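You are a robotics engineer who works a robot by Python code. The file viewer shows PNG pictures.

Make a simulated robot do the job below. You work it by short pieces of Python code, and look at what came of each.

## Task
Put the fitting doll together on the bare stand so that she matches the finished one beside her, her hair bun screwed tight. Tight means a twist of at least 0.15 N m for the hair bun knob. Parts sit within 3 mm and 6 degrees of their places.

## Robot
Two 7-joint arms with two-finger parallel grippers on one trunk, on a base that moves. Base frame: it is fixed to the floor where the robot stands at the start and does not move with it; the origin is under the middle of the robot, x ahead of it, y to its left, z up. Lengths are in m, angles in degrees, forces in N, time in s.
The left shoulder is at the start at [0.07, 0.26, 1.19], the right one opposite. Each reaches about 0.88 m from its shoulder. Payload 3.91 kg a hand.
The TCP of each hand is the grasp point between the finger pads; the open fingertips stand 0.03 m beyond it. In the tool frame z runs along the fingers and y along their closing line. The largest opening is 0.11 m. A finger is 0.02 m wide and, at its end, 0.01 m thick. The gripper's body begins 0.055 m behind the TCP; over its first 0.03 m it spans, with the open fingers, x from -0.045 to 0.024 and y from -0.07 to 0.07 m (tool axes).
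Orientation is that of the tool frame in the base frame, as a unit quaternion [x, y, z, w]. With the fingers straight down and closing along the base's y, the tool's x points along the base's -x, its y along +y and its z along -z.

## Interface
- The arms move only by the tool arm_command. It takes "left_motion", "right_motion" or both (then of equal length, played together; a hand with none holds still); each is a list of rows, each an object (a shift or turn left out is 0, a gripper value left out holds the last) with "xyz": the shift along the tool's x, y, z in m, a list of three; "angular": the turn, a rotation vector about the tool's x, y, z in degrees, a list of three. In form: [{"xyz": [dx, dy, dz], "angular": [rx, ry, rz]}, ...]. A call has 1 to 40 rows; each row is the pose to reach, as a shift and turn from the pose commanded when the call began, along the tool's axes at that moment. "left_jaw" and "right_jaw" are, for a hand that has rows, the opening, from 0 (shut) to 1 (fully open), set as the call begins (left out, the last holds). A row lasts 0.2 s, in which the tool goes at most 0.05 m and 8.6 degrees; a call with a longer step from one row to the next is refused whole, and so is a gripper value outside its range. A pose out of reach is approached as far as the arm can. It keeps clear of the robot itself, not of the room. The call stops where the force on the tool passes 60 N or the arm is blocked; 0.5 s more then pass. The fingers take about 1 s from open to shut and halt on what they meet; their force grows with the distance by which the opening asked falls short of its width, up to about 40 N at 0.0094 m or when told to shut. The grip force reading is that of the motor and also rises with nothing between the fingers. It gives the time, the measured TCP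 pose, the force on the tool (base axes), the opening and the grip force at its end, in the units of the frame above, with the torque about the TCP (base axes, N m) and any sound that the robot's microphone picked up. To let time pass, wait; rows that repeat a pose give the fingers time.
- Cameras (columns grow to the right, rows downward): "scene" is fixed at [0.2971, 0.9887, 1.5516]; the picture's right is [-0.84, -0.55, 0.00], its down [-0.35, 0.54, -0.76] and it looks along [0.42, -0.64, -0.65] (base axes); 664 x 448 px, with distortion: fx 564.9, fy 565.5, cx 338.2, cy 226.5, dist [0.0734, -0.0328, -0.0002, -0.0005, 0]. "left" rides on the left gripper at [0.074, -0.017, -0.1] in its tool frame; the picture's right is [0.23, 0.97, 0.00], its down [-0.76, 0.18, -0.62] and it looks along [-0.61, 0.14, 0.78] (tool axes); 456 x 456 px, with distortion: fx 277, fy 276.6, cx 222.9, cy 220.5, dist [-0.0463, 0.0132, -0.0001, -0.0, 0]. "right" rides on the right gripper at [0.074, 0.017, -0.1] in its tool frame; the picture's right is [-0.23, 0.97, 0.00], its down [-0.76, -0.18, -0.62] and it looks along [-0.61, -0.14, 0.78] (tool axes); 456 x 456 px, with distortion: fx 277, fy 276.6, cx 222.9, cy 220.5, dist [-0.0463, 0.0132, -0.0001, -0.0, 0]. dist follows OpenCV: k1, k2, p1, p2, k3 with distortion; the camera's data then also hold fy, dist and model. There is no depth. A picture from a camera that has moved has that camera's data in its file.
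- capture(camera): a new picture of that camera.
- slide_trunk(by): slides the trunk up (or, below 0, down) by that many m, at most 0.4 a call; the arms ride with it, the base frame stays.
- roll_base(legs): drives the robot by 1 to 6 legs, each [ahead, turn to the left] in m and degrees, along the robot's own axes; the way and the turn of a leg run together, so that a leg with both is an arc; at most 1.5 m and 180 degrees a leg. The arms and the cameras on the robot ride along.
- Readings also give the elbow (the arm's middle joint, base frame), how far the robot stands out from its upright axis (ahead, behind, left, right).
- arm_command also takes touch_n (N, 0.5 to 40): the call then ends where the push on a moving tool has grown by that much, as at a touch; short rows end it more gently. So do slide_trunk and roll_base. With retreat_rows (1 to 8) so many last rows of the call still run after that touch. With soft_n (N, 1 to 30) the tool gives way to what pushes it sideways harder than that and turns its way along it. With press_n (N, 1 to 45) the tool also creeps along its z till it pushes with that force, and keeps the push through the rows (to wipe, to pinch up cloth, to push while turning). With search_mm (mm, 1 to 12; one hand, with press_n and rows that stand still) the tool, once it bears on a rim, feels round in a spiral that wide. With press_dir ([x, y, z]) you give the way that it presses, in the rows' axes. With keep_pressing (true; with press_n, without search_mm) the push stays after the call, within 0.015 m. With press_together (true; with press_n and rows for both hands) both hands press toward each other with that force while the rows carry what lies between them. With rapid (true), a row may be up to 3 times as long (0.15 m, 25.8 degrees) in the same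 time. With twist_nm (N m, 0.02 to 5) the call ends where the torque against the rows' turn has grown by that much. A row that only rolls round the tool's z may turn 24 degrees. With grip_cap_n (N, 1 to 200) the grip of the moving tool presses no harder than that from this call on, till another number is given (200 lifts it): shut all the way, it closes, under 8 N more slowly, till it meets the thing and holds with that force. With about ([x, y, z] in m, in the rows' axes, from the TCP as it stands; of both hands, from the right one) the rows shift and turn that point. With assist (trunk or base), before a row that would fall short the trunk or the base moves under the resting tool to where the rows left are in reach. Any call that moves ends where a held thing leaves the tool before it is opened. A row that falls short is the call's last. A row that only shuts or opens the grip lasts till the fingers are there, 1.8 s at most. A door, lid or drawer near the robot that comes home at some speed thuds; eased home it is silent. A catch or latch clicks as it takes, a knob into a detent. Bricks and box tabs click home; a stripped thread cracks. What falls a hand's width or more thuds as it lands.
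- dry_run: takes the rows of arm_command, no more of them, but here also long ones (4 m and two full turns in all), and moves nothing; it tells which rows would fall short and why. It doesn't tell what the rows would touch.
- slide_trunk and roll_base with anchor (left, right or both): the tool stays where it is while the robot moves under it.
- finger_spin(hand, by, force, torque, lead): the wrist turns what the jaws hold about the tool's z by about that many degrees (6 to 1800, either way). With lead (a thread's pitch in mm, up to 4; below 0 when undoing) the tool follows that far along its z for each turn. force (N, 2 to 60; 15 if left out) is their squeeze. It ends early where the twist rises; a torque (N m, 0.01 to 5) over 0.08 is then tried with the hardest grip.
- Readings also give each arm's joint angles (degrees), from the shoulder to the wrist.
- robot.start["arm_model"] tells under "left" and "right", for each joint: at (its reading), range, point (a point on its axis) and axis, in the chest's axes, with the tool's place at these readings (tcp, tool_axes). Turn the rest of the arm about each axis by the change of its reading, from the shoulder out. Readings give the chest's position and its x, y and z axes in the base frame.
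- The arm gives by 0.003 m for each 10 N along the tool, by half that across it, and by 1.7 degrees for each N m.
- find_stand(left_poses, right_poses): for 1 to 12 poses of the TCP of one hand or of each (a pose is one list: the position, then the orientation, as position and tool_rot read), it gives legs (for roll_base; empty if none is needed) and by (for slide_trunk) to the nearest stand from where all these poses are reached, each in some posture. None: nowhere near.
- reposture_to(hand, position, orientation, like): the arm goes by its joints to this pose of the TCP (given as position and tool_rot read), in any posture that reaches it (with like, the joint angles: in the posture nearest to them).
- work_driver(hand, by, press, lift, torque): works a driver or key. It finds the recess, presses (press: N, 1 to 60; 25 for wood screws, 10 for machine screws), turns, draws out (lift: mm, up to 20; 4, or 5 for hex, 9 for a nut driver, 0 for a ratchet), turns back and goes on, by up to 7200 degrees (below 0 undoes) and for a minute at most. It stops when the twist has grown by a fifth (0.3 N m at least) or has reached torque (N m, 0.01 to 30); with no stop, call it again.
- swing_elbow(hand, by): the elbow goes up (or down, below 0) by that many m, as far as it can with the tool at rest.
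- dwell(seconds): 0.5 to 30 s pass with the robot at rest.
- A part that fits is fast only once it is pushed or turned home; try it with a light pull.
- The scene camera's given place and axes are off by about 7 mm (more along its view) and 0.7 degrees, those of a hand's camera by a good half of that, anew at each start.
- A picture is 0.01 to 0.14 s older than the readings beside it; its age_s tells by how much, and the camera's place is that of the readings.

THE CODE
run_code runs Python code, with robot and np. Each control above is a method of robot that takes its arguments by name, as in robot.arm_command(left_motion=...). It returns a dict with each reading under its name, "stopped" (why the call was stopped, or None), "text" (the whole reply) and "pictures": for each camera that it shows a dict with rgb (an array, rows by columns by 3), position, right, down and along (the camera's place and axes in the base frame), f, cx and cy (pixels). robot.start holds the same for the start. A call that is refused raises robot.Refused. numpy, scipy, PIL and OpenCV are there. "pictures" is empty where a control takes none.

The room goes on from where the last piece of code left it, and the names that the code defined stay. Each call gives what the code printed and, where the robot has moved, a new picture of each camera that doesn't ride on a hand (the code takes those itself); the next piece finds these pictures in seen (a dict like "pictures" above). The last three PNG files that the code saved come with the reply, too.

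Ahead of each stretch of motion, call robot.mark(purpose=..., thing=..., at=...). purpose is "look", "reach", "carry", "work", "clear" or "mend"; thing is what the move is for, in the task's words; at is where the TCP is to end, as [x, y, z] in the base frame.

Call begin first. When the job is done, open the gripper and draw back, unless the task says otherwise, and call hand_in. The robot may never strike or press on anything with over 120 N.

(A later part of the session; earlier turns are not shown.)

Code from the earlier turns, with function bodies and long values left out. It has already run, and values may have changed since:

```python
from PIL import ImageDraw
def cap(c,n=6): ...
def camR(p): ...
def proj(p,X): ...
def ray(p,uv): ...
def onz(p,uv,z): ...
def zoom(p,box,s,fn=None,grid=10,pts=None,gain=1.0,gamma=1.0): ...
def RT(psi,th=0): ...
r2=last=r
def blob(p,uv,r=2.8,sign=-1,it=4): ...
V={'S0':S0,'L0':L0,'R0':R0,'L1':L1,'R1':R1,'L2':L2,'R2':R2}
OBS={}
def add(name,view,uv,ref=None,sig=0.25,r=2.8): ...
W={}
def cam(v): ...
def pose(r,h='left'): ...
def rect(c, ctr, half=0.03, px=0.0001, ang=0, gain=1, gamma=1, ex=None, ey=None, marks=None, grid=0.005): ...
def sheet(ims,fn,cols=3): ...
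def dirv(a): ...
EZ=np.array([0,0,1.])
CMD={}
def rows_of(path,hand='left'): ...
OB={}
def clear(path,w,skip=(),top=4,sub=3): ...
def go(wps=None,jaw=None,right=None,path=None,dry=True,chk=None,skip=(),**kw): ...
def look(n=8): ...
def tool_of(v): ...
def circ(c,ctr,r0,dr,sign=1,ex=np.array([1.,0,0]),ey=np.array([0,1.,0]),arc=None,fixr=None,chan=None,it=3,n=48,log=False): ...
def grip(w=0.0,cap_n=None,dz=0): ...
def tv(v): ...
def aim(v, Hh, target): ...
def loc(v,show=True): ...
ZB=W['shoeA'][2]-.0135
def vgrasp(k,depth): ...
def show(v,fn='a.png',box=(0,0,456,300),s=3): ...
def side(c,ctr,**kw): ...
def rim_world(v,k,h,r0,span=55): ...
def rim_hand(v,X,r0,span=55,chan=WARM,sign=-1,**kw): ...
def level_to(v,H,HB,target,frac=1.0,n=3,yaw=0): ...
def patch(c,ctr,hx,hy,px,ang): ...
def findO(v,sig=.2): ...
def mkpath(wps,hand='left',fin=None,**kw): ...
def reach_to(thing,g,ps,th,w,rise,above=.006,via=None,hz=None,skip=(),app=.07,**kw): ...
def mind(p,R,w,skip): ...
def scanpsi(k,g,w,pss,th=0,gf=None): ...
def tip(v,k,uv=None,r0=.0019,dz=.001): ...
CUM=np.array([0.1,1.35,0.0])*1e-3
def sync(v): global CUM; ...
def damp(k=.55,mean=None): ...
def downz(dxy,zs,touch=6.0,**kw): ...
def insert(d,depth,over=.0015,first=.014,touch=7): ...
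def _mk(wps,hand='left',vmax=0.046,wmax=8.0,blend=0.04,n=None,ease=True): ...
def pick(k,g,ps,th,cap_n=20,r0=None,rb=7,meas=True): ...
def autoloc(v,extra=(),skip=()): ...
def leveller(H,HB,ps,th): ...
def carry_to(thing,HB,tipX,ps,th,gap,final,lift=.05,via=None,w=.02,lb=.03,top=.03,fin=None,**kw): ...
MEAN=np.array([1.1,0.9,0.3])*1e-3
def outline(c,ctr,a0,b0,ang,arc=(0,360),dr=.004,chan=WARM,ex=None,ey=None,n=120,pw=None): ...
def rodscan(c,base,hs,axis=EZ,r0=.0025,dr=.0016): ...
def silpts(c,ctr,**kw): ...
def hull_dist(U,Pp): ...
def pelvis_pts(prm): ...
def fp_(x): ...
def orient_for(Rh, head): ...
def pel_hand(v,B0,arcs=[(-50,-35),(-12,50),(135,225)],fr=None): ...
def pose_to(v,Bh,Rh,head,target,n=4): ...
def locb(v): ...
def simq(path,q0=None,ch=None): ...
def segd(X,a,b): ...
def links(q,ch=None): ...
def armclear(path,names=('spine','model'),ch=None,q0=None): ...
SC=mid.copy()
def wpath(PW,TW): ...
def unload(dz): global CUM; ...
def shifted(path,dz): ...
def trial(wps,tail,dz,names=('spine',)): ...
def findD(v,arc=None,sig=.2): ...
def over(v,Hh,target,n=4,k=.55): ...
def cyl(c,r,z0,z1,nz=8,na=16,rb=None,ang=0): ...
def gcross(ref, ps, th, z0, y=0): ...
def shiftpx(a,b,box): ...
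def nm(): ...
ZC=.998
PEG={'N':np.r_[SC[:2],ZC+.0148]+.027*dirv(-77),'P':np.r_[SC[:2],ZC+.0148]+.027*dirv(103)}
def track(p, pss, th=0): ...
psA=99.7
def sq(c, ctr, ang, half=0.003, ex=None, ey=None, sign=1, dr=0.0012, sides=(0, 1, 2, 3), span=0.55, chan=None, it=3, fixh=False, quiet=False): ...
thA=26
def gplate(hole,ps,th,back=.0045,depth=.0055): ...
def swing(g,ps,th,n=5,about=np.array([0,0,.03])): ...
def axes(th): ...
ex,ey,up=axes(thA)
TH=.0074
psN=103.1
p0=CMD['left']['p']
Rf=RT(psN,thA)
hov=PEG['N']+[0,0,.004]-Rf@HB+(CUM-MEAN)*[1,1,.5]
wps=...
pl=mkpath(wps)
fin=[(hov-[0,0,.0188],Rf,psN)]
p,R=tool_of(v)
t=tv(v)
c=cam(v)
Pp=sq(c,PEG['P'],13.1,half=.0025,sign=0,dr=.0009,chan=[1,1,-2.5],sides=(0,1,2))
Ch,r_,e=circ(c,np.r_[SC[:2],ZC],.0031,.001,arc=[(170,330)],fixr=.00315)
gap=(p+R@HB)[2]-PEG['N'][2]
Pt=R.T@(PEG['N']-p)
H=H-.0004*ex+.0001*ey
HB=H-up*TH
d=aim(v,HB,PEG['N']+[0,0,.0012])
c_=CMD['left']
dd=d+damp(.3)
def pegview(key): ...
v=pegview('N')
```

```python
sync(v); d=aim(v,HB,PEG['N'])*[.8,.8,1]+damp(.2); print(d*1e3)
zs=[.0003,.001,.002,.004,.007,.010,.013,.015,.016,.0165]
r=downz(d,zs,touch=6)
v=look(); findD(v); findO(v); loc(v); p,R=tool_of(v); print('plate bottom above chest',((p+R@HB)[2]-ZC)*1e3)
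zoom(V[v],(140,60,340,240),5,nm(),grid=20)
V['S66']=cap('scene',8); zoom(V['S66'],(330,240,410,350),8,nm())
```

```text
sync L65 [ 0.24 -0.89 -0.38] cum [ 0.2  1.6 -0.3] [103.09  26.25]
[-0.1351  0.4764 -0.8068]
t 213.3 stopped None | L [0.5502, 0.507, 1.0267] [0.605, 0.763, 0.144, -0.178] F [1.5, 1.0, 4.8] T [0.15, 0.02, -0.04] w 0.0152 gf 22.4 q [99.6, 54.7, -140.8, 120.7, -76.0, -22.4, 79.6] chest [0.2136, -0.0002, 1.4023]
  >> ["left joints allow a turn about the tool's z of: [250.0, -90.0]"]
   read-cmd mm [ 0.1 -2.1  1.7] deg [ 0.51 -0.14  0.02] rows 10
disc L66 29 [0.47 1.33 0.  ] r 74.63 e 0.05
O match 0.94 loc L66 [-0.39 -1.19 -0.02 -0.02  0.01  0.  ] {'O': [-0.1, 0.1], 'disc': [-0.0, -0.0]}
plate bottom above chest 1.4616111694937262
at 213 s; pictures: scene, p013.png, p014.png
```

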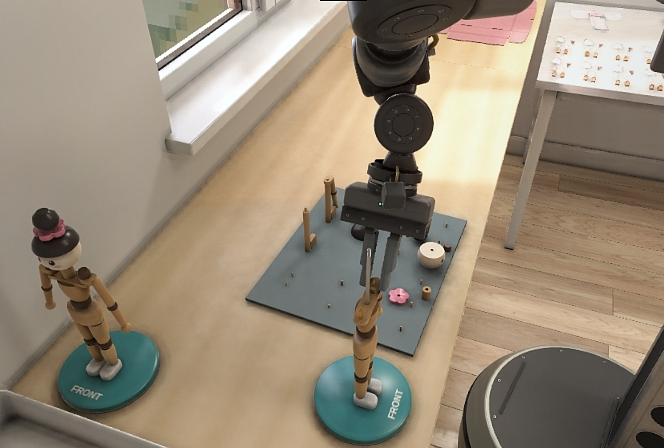

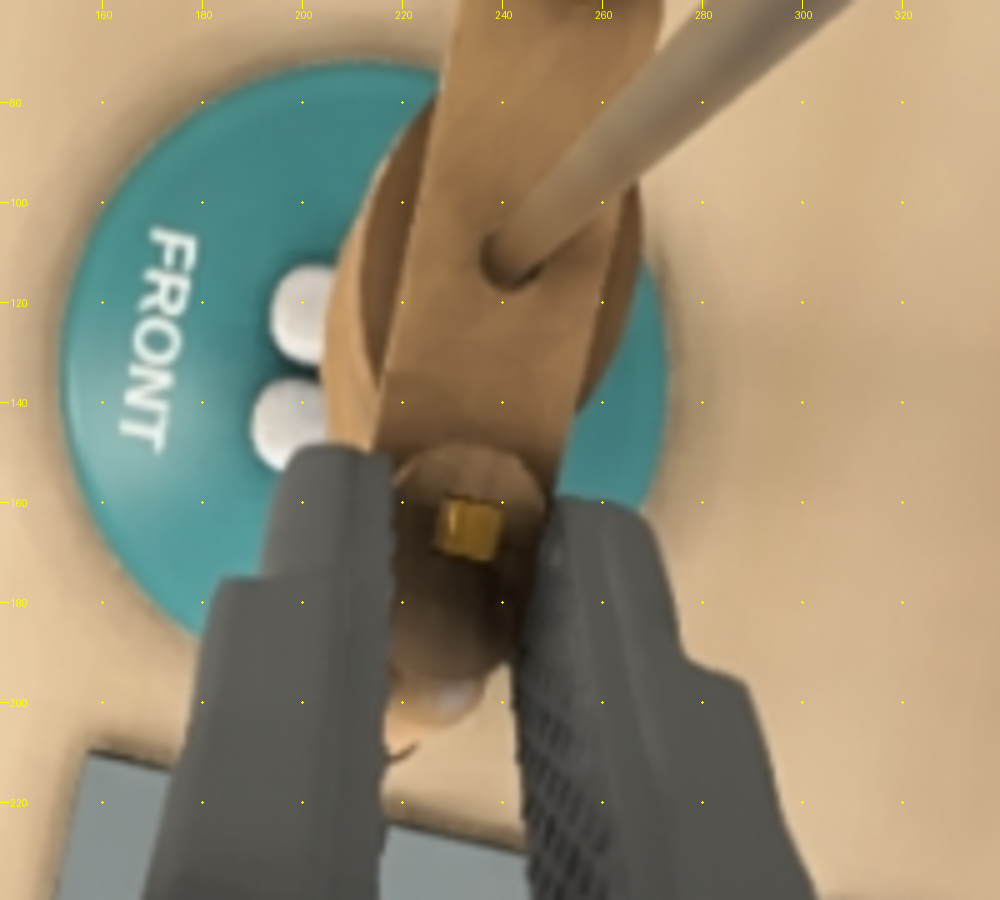

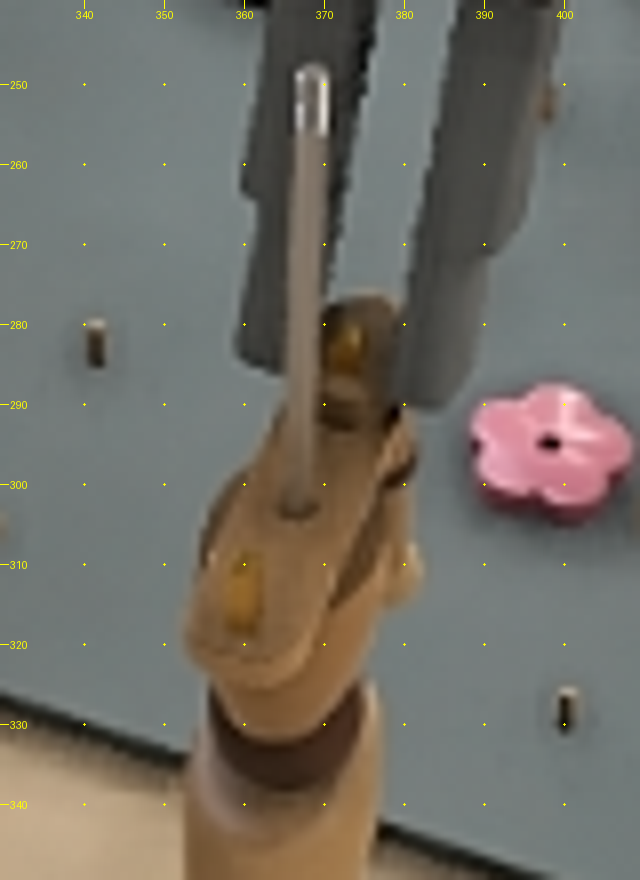

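```python
ims=[]
for k in('capA','capB'):
    L=[]
    for vv in V:
        c=cam(vv); uv=proj(c,W[k]); dd=(camR(c)@(W[k]-c['position']))
        if vv[0] in 'LR' and dd[2]>0 and 8<uv[0]<447 and 8<uv[1]<255:
            I=V[vv]['f32'][int(uv[1])+0,int(uv[0])]
            L.append((round(float(np.linalg.norm(dd)),3),vv))
    L.sort(); print(k,L[:10])
    for _,vv in L[:5]+[(0,'S60')]:
        im=side(cam(vv),W[k]-[0,0,.004],half=.02,px=.000125,gain=1.3,gamma=.8); ImageDraw.Draw(im).text((3,3),k+' '+vv+' az %d'%np.degrees(np.arctan2(*(cam(vv)['position']-W[k])[1::-1])),fill=(255,255,255)); ims.append(im)
sheet(ims,nm(),cols=6)
```

```text
capA [(0.196, 'L41'), (0.2, 'L40'), (0.371, 'L3'), (0.438, 'R0'), (0.528, 'L0')]
capB [(0.177, 'L25'), (0.178, 'L24'), (0.196, 'L50'), (0.244, 'L4'), (0.352, 'L61'), (0.374, 'L3'), (0.402, 'R1'), (0.504, 'R2'), (0.519, 'R0'), (0.624, 'L2')]
at 213 s; pictures: p015.png
```

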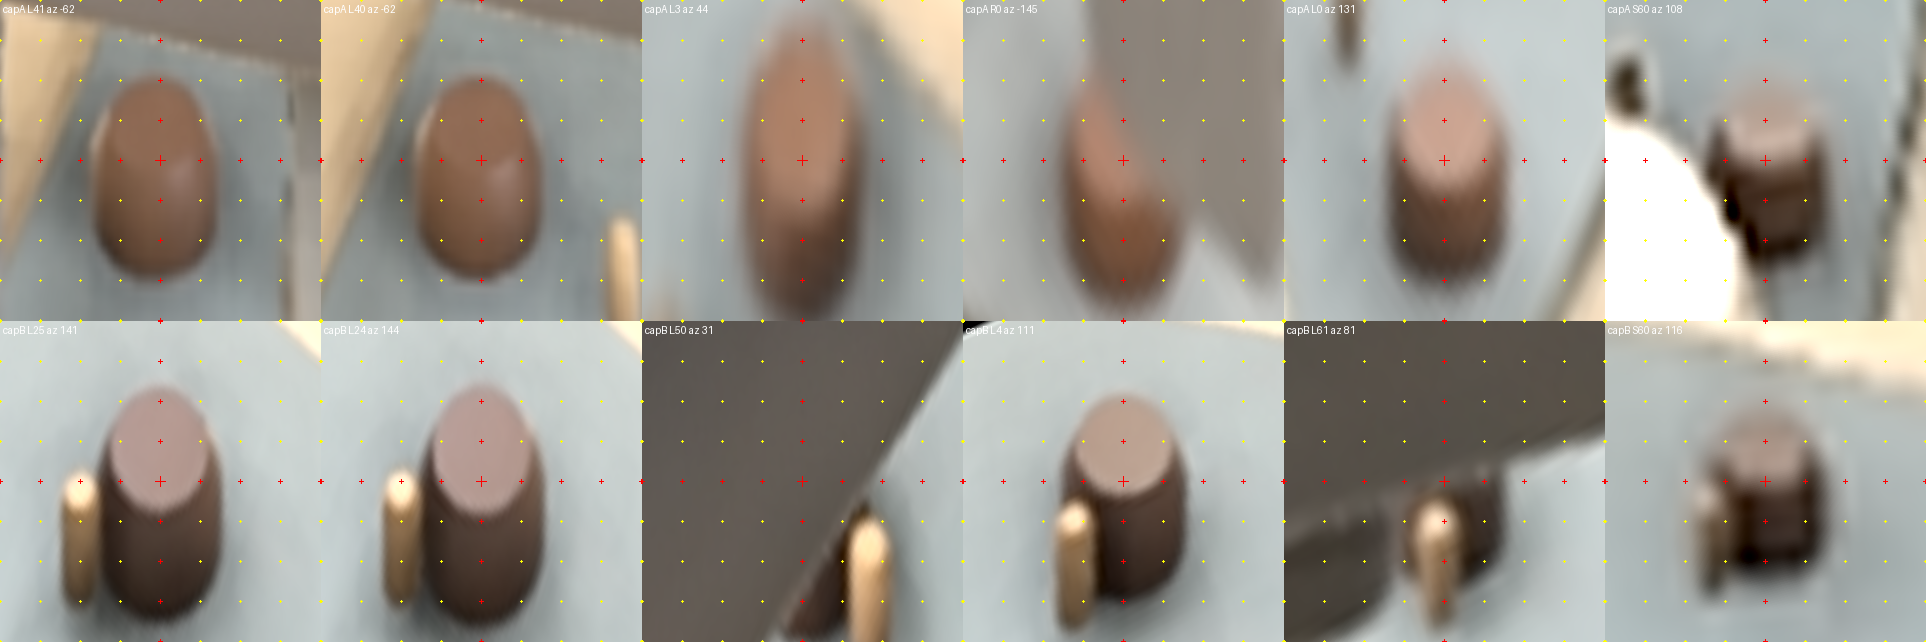

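```python
def sidept(vv,ctr,u,w_):
    c=cam(vv); d=np.array(ctr)-c['position']; d[2]=0; d/=np.linalg.norm(d); return proj(c,np.array(ctr)+u*np.cross(d,EZ)+w_*EZ)
def tri2(obs):
    A=np.zeros((3,3));b=np.zeros(3)
    for vv,uv in obs:
        c=cam(vv); d=ray(c,np.array(uv,float)); d=d/np.linalg.norm(d); M=np.eye(3)-np.outer(d,d); A+=M; b+=M@c['position']
    X=np.linalg.solve(A,b); return X,[np.round(proj(cam(vv),X)-uv,1) for vv,uv in obs]
cb=W['capB']-[0,0,.004]; ca=W['capA']-[0,0,.004]
pB,e=tri2([('L25',sidept('L25',cb,-.010,-.0012)),('L4',sidept('L4',cb,-.0062,-.0046)),('L61',sidept('L61',cb,-.0008,-.005)),('L50',sidept('L50',cb,.0085,-.008))]); print('peg B',pB,e,(pB-W['capB'])*1e3)
pA,e=tri2([('L40',sidept('L40',ca,.0177,-.0095)),('S60',sidept('S60',ca,-.0175,.0125))]); print('peg A',pA,e,(pA-W['capA'])*1e3)
OB['pegB']=cyl(pB,.0022,ZB,pB[2],4,8); OB['pegA']=cyl(pA,.0022,ZB,pA[2],4,8)
def armpts(peg,out,z):
    L=[cyl(peg+s*dirv(out),.008,z-.0074,z,2,12) for s in(0,.0075)]
    for f in np.linspace(0,1,14):
        c_=peg+(.018+.021*f)*dirv(out); L.append(cyl(c_,.007,z-.008-.088*f,z-.008-.088*f,1,10))
    return np.vstack(L)
OB['armN']=armpts(PEG['N'],-77,ZC+TH)
psC,thC=88,16
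def gcap(top,ps,th,depth=.0062,fwd=.0015): return top+fwd*dirv(ps)+[0,0,-depth+fwd*np.tan(np.radians(th))]-RT(ps,th)@np.array([0,0,.03])
gC=gcap(W['capB'],psC,thC); print(gC)
p0=CMD['left']['p']
wps=[(p0+[0,0,.03]+.005*dirv(-77),psN,thA,.02),(np.r_[.62,.37,1.05],100,22,.1),(gC+[0,0,.08],psC,thC,.06),(gC+[0,0,.012],psC,thC)]
pl=mkpath(wps); clear(pl,.024,top=6); S=armclear(pl+[(gC,RT(psC,thC),psC)]); print(len(pl)); print(robot.dry_run(left_motion=rows_of(pl+[(gC,RT(psC,thC),psC)]))['text']); clear([(gC,RT(psC,thC),psC)],.024); clear([(gC,RT(psC,thC),psC)],.0155)
```

```text
peg B [0.7364 0.1334 0.7991] [array([ 0.1, -0.2]), array([-0.2, -0.2]), array([-0.1,  0.1]), array([0.1, 0.3])] [ 2.3234 10.494   0.9227]
peg A [0.593  0.1697 0.7982] [array([0.1, 0. ]), array([-0., -0.])] [19.9449 -3.5032  0.0915]
[0.7338 0.1161 0.8212]
clear: [('armN', np.float64(5.5), 'tip', 0), ('capB', np.float64(7.5), 'tip', 15), ('chestD', np.float64(8.9), 'tip', 0), ('pegs', np.float64(10.8), 'tip', 15), ('pegB', np.float64(10.9), 'tip', 15), ('spine', np.float64(23.9), 'tip', 0)]
arm clear {'spine': (71, 'fl', 0), 'model': (331, 'fl', 0)} end q [  65.  -10. -131.   42.  -62.   -0.   61.] min margin 4 err 0.0 elbow [0.61 0.17 1.23]
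16
every row is in reach
clear: [('capB', np.float64(4.9), 'tip', 0), ('pegB', np.float64(7.8), 'tip', 0), ('pegs', np.float64(8.5), 'tip', 0), ('hair', np.float64(58.8), 'tip', 0)]
clear: [('capB', np.float64(0.7), 'tip', 0), ('pegB', np.float64(3.6), 'tip', 0), ('pegs', np.float64(4.3), 'tip', 0), ('hair', np.float64(58.4), 'tip', 0)]
at 213 s; pictures: scene
```

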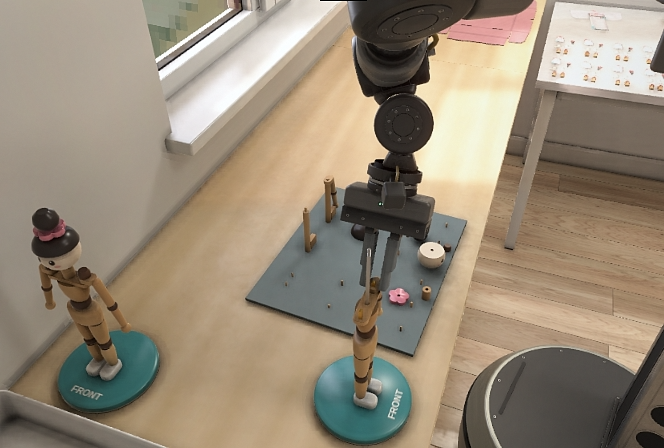

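```python
robot.mark(purpose='clear',thing='arm',at=(p0+[0,0,.03]).tolist()); r=grip(.026,dz=.0015)
vN=look(); findD(vN); findO(vN); loc(vN)
robot.mark(purpose='reach',thing='shoulder cap',at=gC.tolist())
wps=[(p0+[0,0,.03]+.005*dirv(-77),psN,thA,.02),(np.r_[.62,.37,1.05],100,22,.1),(gC+[0,0,.08],psC,thC,.06),(gC+[0,0,.009],psC,thC)]
r=go(wps,chk=.026)
v=look(); autoloc(v); zoom(V[v],(100,0,360,260),4,nm(),grid=20,pts=proj(cam(v),[W['capB'],W['hair'],pB]))
sheet([rect(cam(v),W['capB'],half=.02,px=.00007,ang=psC-90,gain=1.4),rect(cam(vN),np.r_[SC[:2],ZC+TH]+.015*dirv(-77),half=.04,px=.00014,ang=13.1,gain=1.4)],nm())
V['S68']=cap('scene',8); zoom(V['S68'],(330,240,410,350),8,nm())
```

```text
t 214.2 stopped None | L [0.5499, 0.5086, 1.0258] [0.606, 0.763, 0.138, -0.175] F [-0.5, -0.5, 0.0] T [0.01, 0.0, 0.01] w 0.0261 gf 0.1 q [99.8, 55.4, -140.7, 120.4, -75.5, -22.1, 78.4] chest [0.2139, 0.0001, 1.4021]
  >> ["left joints allow a turn about the tool's z of: [250.0, -90.0]"]
   read-cmd mm [-0.2 -0.5 -0.7] deg [-0.25  0.03  0.  ] rows 1
disc L67 27 [ 0.2  -0.92  0.  ] r 74.69 e 0.05
O match 0.94 loc L67 [-0.1   0.74  0.02  0.02  0.   -0.  ] {'O': [0.0, -0.0], 'disc': [-0.0, -0.1]}
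clear: [('capB', np.float64(6.7), 'tip', 15), ('armN', np.float64(7.2), 'tip', 0), ('pegB', np.float64(10.0), 'tip', 15), ('chestD', np.float64(10.2), 'tip', 0)]
t 217.9 stopped None | L [0.7334, 0.114, 0.8319] [0.714, 0.686, 0.1, -0.097] F [-0.4, -0.1, 0.2] T [-0.02, -0.03, 0.0] w 0.0261 gf 0.1 q [64.6, -8.6, -124.1, 41.7, -65.2, -5.5, 57.1] chest [0.2143, 0.0002, 1.4061]
  >> ["left joints allow a turn about the tool's z of: [240.0, -270.0]"]
   read-cmd mm [-0.4 -2.1  1.7] deg [ 0.02  0.07 -0.28] rows 16
at 218 s; pictures: scene, p016.png, p017.png, p018.png
```

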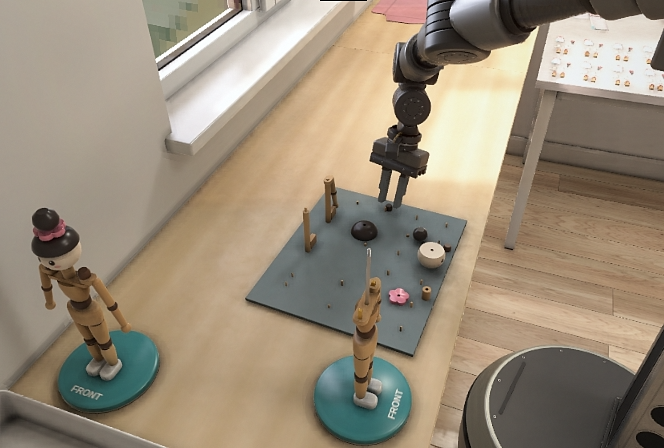

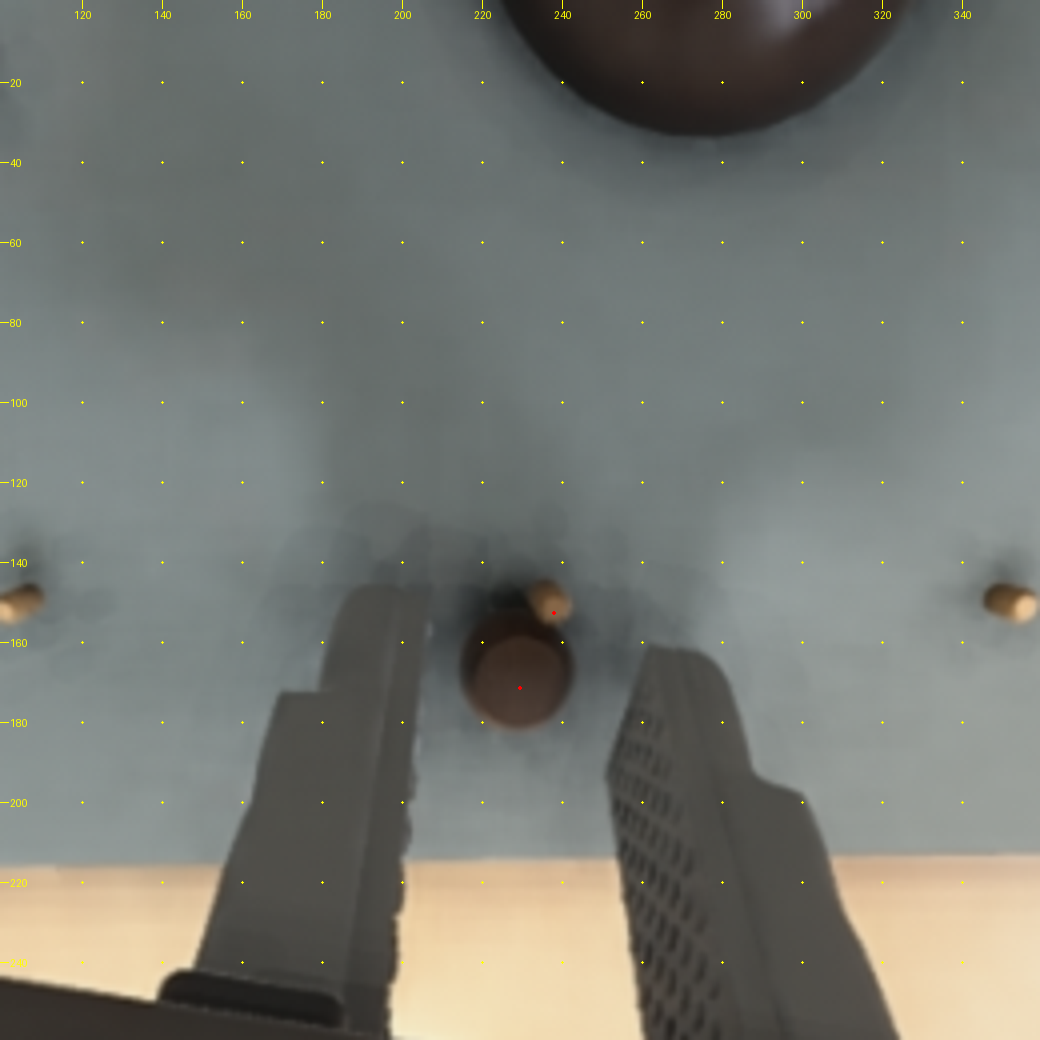

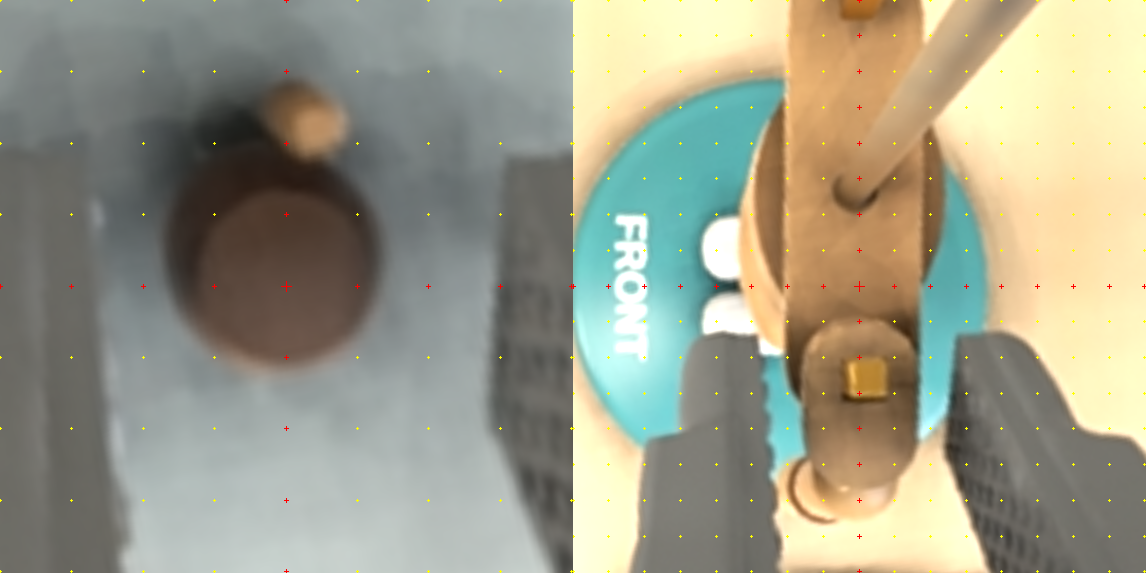

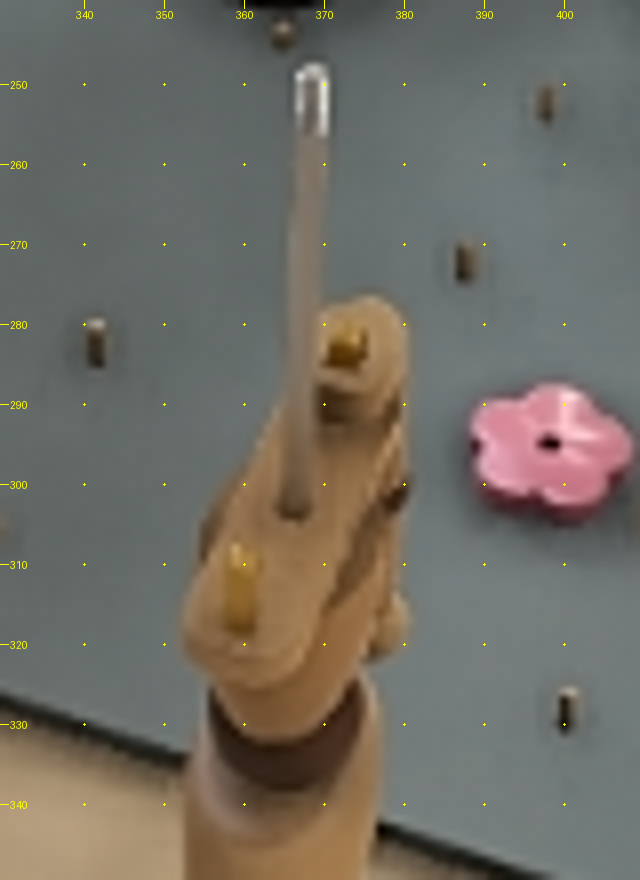

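```python
obs=[]
for vv in('L24','L25','L4',v):
    c=cam(vv); a0=np.degrees(np.arctan2(*(c['position']-W['capB'])[1::-1]))
    X,r_,e=circ(c,W['capB']+([0,.0004,0] if vv==v else 0),.0061,.0012,sign=-1,arc=[(a0-95,a0+95)],log=True); print(vv,np.round((X-W['capB'])*1e3,2),'r %.2f e %.2f'%(r_*1e3,e)); obs.append((vv,proj(c,X)))
X,e=tri2(obs); print(X,e)
print({vv:np.round(OBS['capB'][vv][0],1) for vv in OBS['capB']})
c=cam(v); Xb,r_,e=circ(c,W['capB']-[0,0,.005],.0078,.0015,sign=1,chan=[-1,.5,.5],arc=[(100,360+50)]); print('belly',np.round((Xb-W['capB'])*1e3,2),r_,e)
```

```text
L24 [ 0.13 -0.07  0.  ] r 6.05 e 0.04
L25 [0.27 0.09 0.  ] r 6.00 e 0.05
L4 [ 0.14 -0.39  0.  ] r 5.91 e 0.05
L68 [-0.19  0.92  0.  ] r 5.87 e 0.03
[0.7336 0.1237 0.7994] [array([ 0.5, -0.4]), array([ 0.1, -0.1]), array([-0.2,  0.1]), array([-0.3,  0.7])]
{'S0': array([388.5, 205.2]), 'R0': array([315. , 235.5]), 'R1': array([309.5, 117.2]), 'L3': array([333.2, 155.7]), 'L4': array([426.5, 208.3]), 'L24': array([343.5, 175.3])}
belly [-0.4   0.81 -5.  ] 0.00822156772356269 0.19677575078562343
at 218 s; pictures: none, as the robot has not moved
```

```python
W['capB']=np.array([.7340,.1232,.7987])
for vv,uv in obs: OBS['capB'][vv]=(uv,.3)
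loc(v); sync(v)
gC=gcap(W['capB'],psC,thC,depth=.0068)
b=.5*(CUM-MEAN); print('b',b*1e3)
r=go([(gC+b,psC,thC)],vmax=.012,dry=False)
r=grip(0,25)
v=look(); t=tv(v); ex,ey,up=axes(thC)
G=RT(psC,thC).T@(W['capB']-gC); p,R=pose(last); print('G',G*1e3,'by reading',R.T@(W['capB']-p)*1e3)
sheet([rect(t,G,half=.02,px=.00005,ex=-ey,ey=ex,gain=2.2)],nm())
```

```text
loc L68 [ 0.16 -0.67  0.14 -0.01 -0.   -0.  ] {'capB': [0.0, 0.1]}
sync L68 [-0.26 -1.67  1.14] cum [-0.  -0.1  0.8] [87.81 16.07]
b [-0.554  -0.5083  0.27  ]
t 218.9 stopped None | L [0.7337, 0.1162, 0.8203] [0.713, 0.687, 0.1, -0.098] F [0.3, 0.7, 0.4] T [-0.04, 0.0, 0.0] w 0.0261 gf 0.0 q [62.1, -9.1, -121.7, 36.7, -65.2, -7.1, 52.9] chest [0.2143, -0.0, 1.4059]
  >> ["left joints allow a turn about the tool's z of: [240.0, -270.0]"]
   read-cmd mm [ 0.5  0.3 -1.1] deg [ 0.1   0.13 -0.11] rows 3
t 220.0 stopped None | L [0.7346, 0.115, 0.8195] [0.713, 0.687, 0.1, -0.098] F [-0.7, -0.2, 1.4] T [-0.02, -0.04, -0.01] w 0.0149 gf 22.9 q [62.0, -9.4, -121.8, 36.2, -65.2, -6.9, 52.7] chest [0.2143, -0.0, 1.4059]
  >> ["left joints allow a turn about the tool's z of: [240.0, -270.0]"]
   read-cmd mm [ 1.4 -0.9 -1.9] deg [ 0.1   0.13 -0.11] rows 1
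G [ 0.3139  0.     23.4634] by reading [ 2.0842 -0.8525 22.2524]
at 220 s; pictures: scene, p019.png
```

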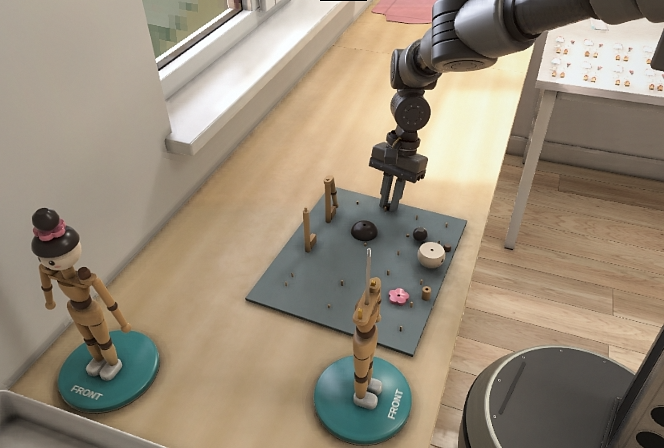

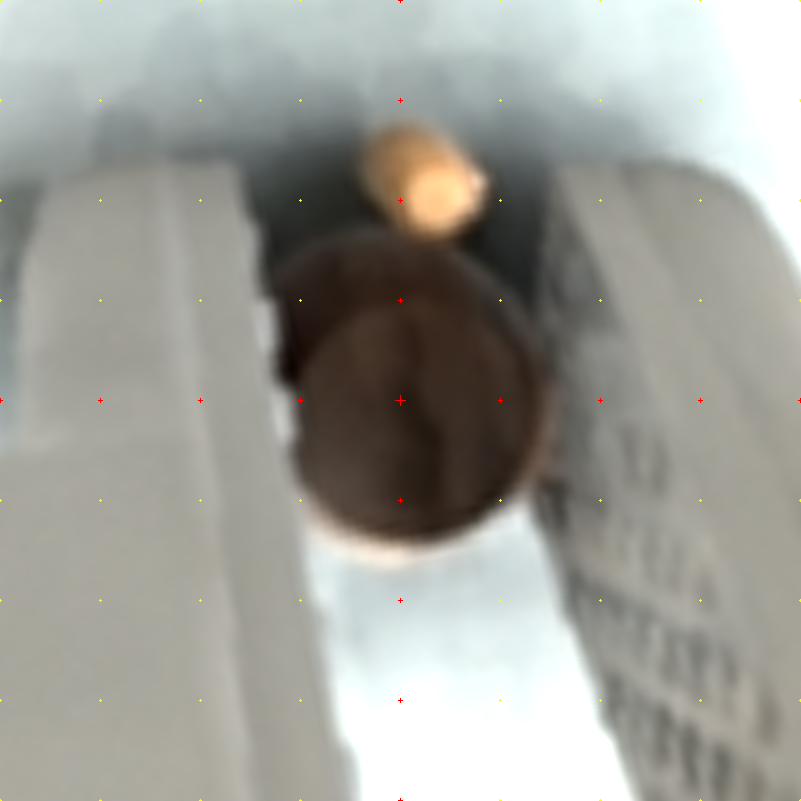

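```python
vCap=v; OB.pop('capB'); HCAP=.0107
H=G-.001*ex+.0007*up; H[1]=.0003; HB=H-up*HCAP
c=cam(vN); Xn=sq(c,PEG['N'],13.1,half=.0025,sign=-1,dr=.0009,chan=[1,1,-2.5]); print('N peg',(Xn-PEG['N'])*1e3)
Ch,r_,e=circ(c,np.r_[SC[:2],ZC],.0031,.001,arc=[(170,330)],fixr=.00315); print('chest hole',np.round((Ch-np.r_[W['st'][:2],ZC])*1e3,2),e,'yaw',np.degrees(np.arctan2(*(Ch-Xn)[1::-1])),np.linalg.norm((Ch-Xn)[:2]))
p0=CMD['left']['p']; Rf=RT(psN,thC); hov=PEG['N']+[0,0,.004]-Rf@HB+(CUM-MEAN)*[1,1,.5]
wps=[(p0+[0,0,.05],psC,thC,.04),(np.r_[p0[:2]+(hov-p0)[:2]*.55,hov[2]+.02],98,thC,.12),(hov+[0,0,.022],psN,thC,.018),(hov,psN,thC)]
pl=mkpath(wps); S=armclear(pl); clear([(hov-[0,0,.012],Rf,psN)],.015)
robot.mark(purpose='carry',thing='shoulder cap',at=(hov-[0,0,.0114]).tolist())
r=go(path=pl,chk=.015)
v=look(); zoom(V[v],(140,30,350,240),5,nm(),grid=20,pts=proj(cam(v),[PEG['N'],PEG['P'],W['st']]))
sheet([rect(tv(v),H,half=.02,px=.00005,ex=-ey,ey=ex,gain=2)],nm())
```

```text
sq [ 546.32  524.74 1012.8 ] halves [2.5  2.68 2.48 2.75] slopes deg [-1.5 -5.3  0.5  0. ]
N peg [-0.0488 -0.9482  0.    ]
chest hole [ 0.46 -0.26  0.  ] 0.048906052666052746 yaw 101.86391580064898 0.027576232021651804
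arm clear {'spine': (58, 'fl', 15), 'model': (321, 'fl', 15)} end q [ 102.   70. -131.  122.  -77.  -19.   64.] min margin 3 err 0.0 elbow [0.44 0.61 1.42]
clear: [('armN', np.float64(1.2), 'tip', 0), ('chestD', np.float64(2.9), 'tip', 0), ('spine', np.float64(13.8), 'tip', 0), ('waistb', np.float64(54.2), 'tip', 0)]
clear: [('chestD', np.float64(7.4), 'tip', 15), ('pegs', np.float64(9.2), 'tip', 0), ('pegB', np.float64(9.6), 'tip', 0), ('armN', np.float64(12.6), 'tip', 15)]
t 223.7 stopped None | L [0.5461, 0.5184, 1.0507] [0.615, 0.776, 0.087, -0.109] F [0.3, -0.1, -0.8] T [-0.01, 0.0, 0.01] w 0.0148 gf 23.9 q [104.1, 68.8, -133.9, 121.5, -75.5, -18.5, 64.6] chest [0.2138, 0.0005, 1.4061]
  >> ["left joints allow a turn about the tool's z of: [230.0, -100.0]"]
   read-cmd mm [-0.2 -0.6  1.2] deg [ 0.05 -0.05  0.1 ] rows 16
at 224 s; pictures: scene, p020.png, p021.png
```

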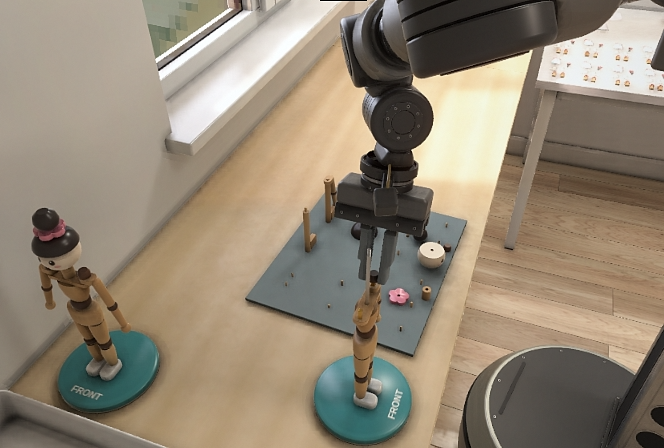

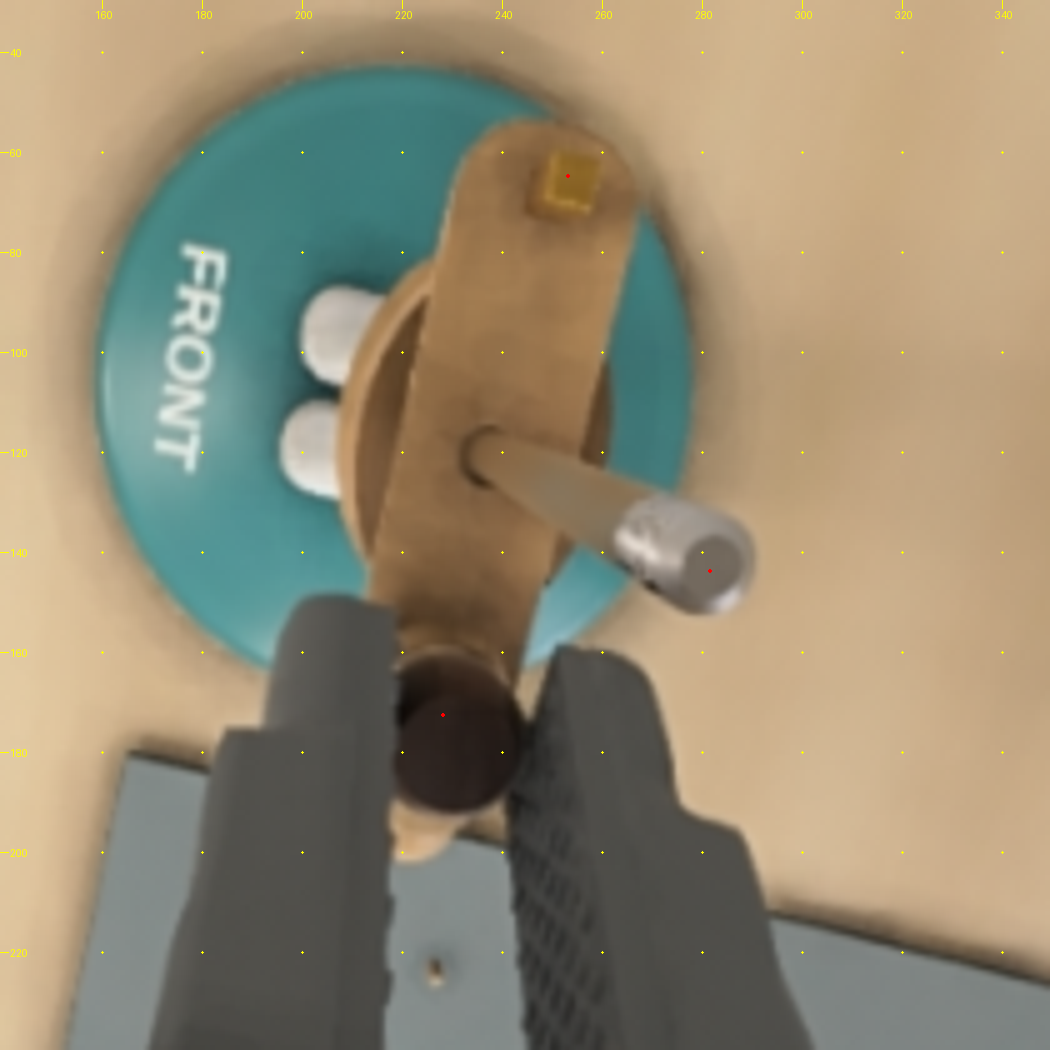

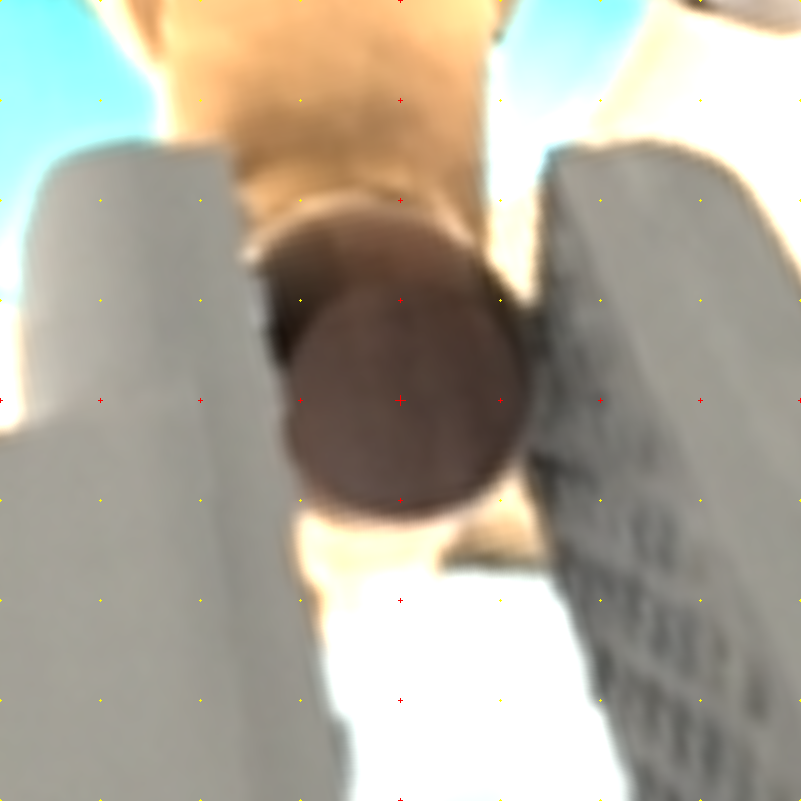

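```python
c=cam(v); X,r_,e=circ(c,onz(c,np.array([282.2,142.6]),W['st'][2]),.0014,.0006,sign=1); print('tip r',r_,e); add('st',v,proj(c,X),sig=.3)
findD(v); findO(v); loc(v); c=cam(v); t=tv(v)
Pp=sq(c,PEG['P'],12,half=.0025,sign=-1,dr=.0009,chan=[1,1,-2.5]); print('P peg',np.round((Pp-PEG['P'])*1e3,2))
Ch,r_,e=circ(c,np.r_[SC[:2],ZC],.0031,.001,arc=[(90,290)],fixr=.00315); print('chest hole',np.round((Ch-np.r_[W['st'][:2],ZC])*1e3,2),e,'yaw',np.degrees(np.arctan2(*(Pp-Ch)[1::-1])),np.linalg.norm((Ch-Pp)[:2]))
Ht,r_,e=circ(t,H+.0003*-ey,.006,.0009,sign=0,ex=ex,ey=ey,arc=[(-20,80),(150,300)]); print('top',Ht*1e3,r_,e)
for h,r0 in[(.0053,.0077),(.008,.0073),(.0107,.0065)]:
    Xb,r_,e=circ(t,H-up*h,r0,.0012,sign=1,ex=ex,ey=ey,arc=[(-65,50)],fixr=r0,log=True); print(h,'ahead %.2f right %.2f'%((Xb-Ht)@ex*1e3,-(Xb-Ht)@ey*1e3),round(e,2))
# the same on the board, free standing
c2=cam('L68'); T2=onz(c2,OBS['capB']['L68'][0],W['capB'][2])
for h,r0 in[(.0053,.0077),(.008,.0073),(.0107,.0065)]:
    Xb,r_,e=circ(c2,T2-[0,0,h],r0,.0012,sign=1,arc=[(100,215),(-10,60)],chan=[-1,1,1]); print('board',h,'ahead %.2f right %.2f'%((Xb-T2)@dirv(88)*1e3,(Xb-T2)@dirv(-2)*1e3),round(r_*1e3,2),round(e,2))
sheet([rect(t,Ht,half=.012,px=.00004,ex=-ey,ey=ex,gain=2,grid=.002),rect(tv(vCap),Ht,half=.012,px=.00004,ex=-ey,ey=ex,gain=2.5,grid=.002),rect(c2,T2,half=.012,px=.00004,ang=-2,gain=2,grid=.002)],nm())
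```

```text
tip r 0.0014392236041940063 0.001159969181007978
disc L70 34 [0.24 0.44 0.  ] r 74.63 e 0.05
O match 0.95 loc L70 [-0.08 -0.18  0.3  -0.03  0.02 -0.  ] {'O': [-0.1, -0.0], 'st': [0.0, -0.0], 'disc': [-0.1, 0.1]}
sq [ 534.46  577.68 1012.8 ] halves [2.5  2.58 2.53 2.55] slopes deg [-5.5  4.4  5.1  0.4]
P peg [ 0.21 -0.74  0.  ]
chest hole [ 0.14 -0.44  0.  ] 0.039467677671016756 yaw 102.67376692064396 0.02677750471671619
top [-0.4675  0.5017 22.5111] 0.00615817688208225 0.05046794719389049
0.0053 ahead 0.91 right -0.88 0.11
0.008 ahead 0.84 right -0.78 0.07
0.0107 ahead 1.33 right -0.44 0.11
board 0.0053 ahead 0.18 right -0.13 7.86 0.06
board 0.008 ahead -0.38 right 0.22 8.0 0.07
board 0.0107 ahead -0.85 right 0.53 8.14 0.08
at 224 s; pictures: p022.png
```

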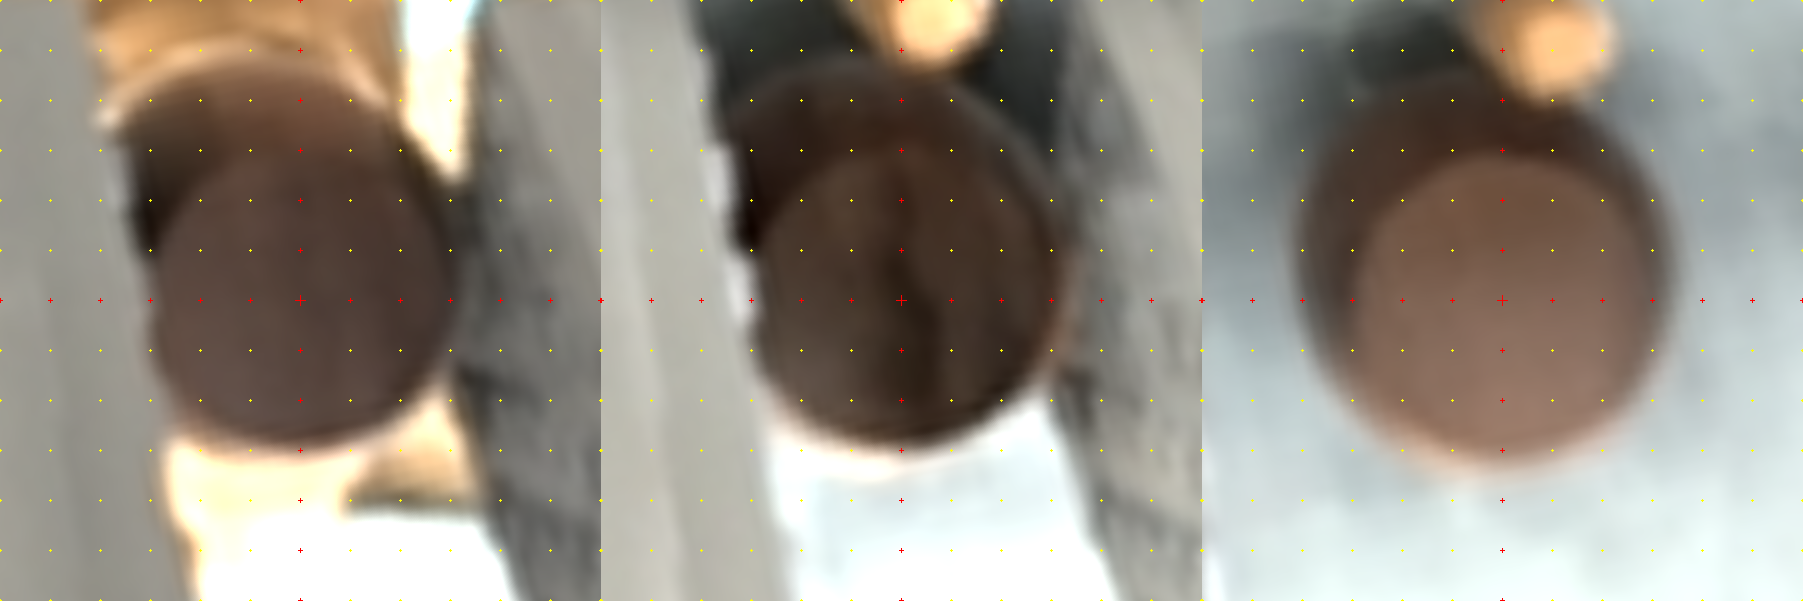

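```python
sync(v)
PEG['N']=np.array([.54633,.52492,1.0128]); Ch0=Ch.copy(); Pp0=Pp.copy()
H=Ht.copy(); ax=-up+ex*np.tan(np.radians(3.5))+ey*np.tan(np.radians(5.3)); ax/=np.linalg.norm(ax); HB=H+ax*HCAP
pl=level_to(v,H,HB,PEG['N']+[0,0,.0013]+damp(.4),n=3); clear([(pl[-1][0]-[0,0,.009],pl[-1][1],0)],.015); S=armclear(pl)
r=go(path=pl)
def chestloc(stuv=None):
    v=look(); findD(v); findO(v); loc(v,False); c=cam(v)
    X,r_,e=circ(c,W['st'],.00143,.0007,sign=0); 
    if abs(r_-.00143)<.0002 and e<.05: add('st',v,proj(c,X),sig=.3)
    else: print('tip?',r_,e)
    loc(v); return v
v=chestloc(); c=cam(v)
Pp=sq(c,Pp0,12.7,half=.0025,sign=-1,dr=.0009,chan=[1,1,-2.5]); Ch,r_,e=circ(c,Ch0,.0031,.001,arc=[(100,260)],fixr=.00315); print('dP',(Pp-Pp0)*1e3,'dCh',(Ch-Ch0)*1e3)
print('aim',aim(v,HB,PEG['N'])*1e3)
zoom(V[v],(140,30,350,240),5,nm(),grid=20,pts=proj(cam(v),[PEG['N'],Pp,Ch,W['st']]))
V['S71']=cap('scene',8); zoom(V['S71'],(350,255,400,305),14,nm())
```

```text
sync L70 [1.04 0.39 0.97] cum [1.  0.3 1.8] [103.12  16.25]
level deg [-2.45 -5.91  0.  ] shift [ 0.9 -1.  -4. ]
clear: [('armN', np.float64(1.0), 'tip', 0), ('chestD', np.float64(4.0), 'tip', 0), ('spine', np.float64(14.8), 'tip', 0), ('waistb', np.float64(53.8), 'tip', 0)]
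arm clear {'spine': (52, 'fl', 2), 'model': (325, 'fl', 0)} end q [ 102.   76. -131.  124.  -72.  -23.   61.] min margin 10 err 0.0 elbow [0.4  0.62 1.41]
t 225.1 stopped None | L [0.542, 0.5194, 1.0447] [0.612, 0.782, 0.102, -0.055] F [0.0, -0.4, -0.2] T [-0.01, 0.04, -0.03] w 0.0148 gf 22.9 q [103.8, 75.6, -131.2, 124.4, -72.9, -23.1, 61.1] chest [0.2148, -0.0001, 1.4009]
  >> ["left joints allow a turn about the tool's z of: [230.0, -110.0]"]
   read-cmd mm [-2.9 -0.4 -2. ] deg [-0.01 -0.1   0.07] rows 3
disc L71 34 [ 0.28 -0.4   0.  ] r 74.97 e 0.05
O match 0.96 tip? 0.0016368233712045004 0.0557061896201933
loc L71 [-0.05  0.33 -0.25  0.01  0.    0.  ] {'O': [0.1, 0.0], 'disc': [-0.1, -0.1]}
sq [ 534.72  577.94 1012.8 ] halves [2.63 2.55 2.6  2.55] slopes deg [-0.7  0.9  3.7 -3.3]
dP [0.2609 0.2638 0.    ] dCh [0.3583 0.0691 0.    ]
aim [ 1.55   -0.8512 -0.299 ]
at 225 s; pictures: scene, p023.png, p024.png
```

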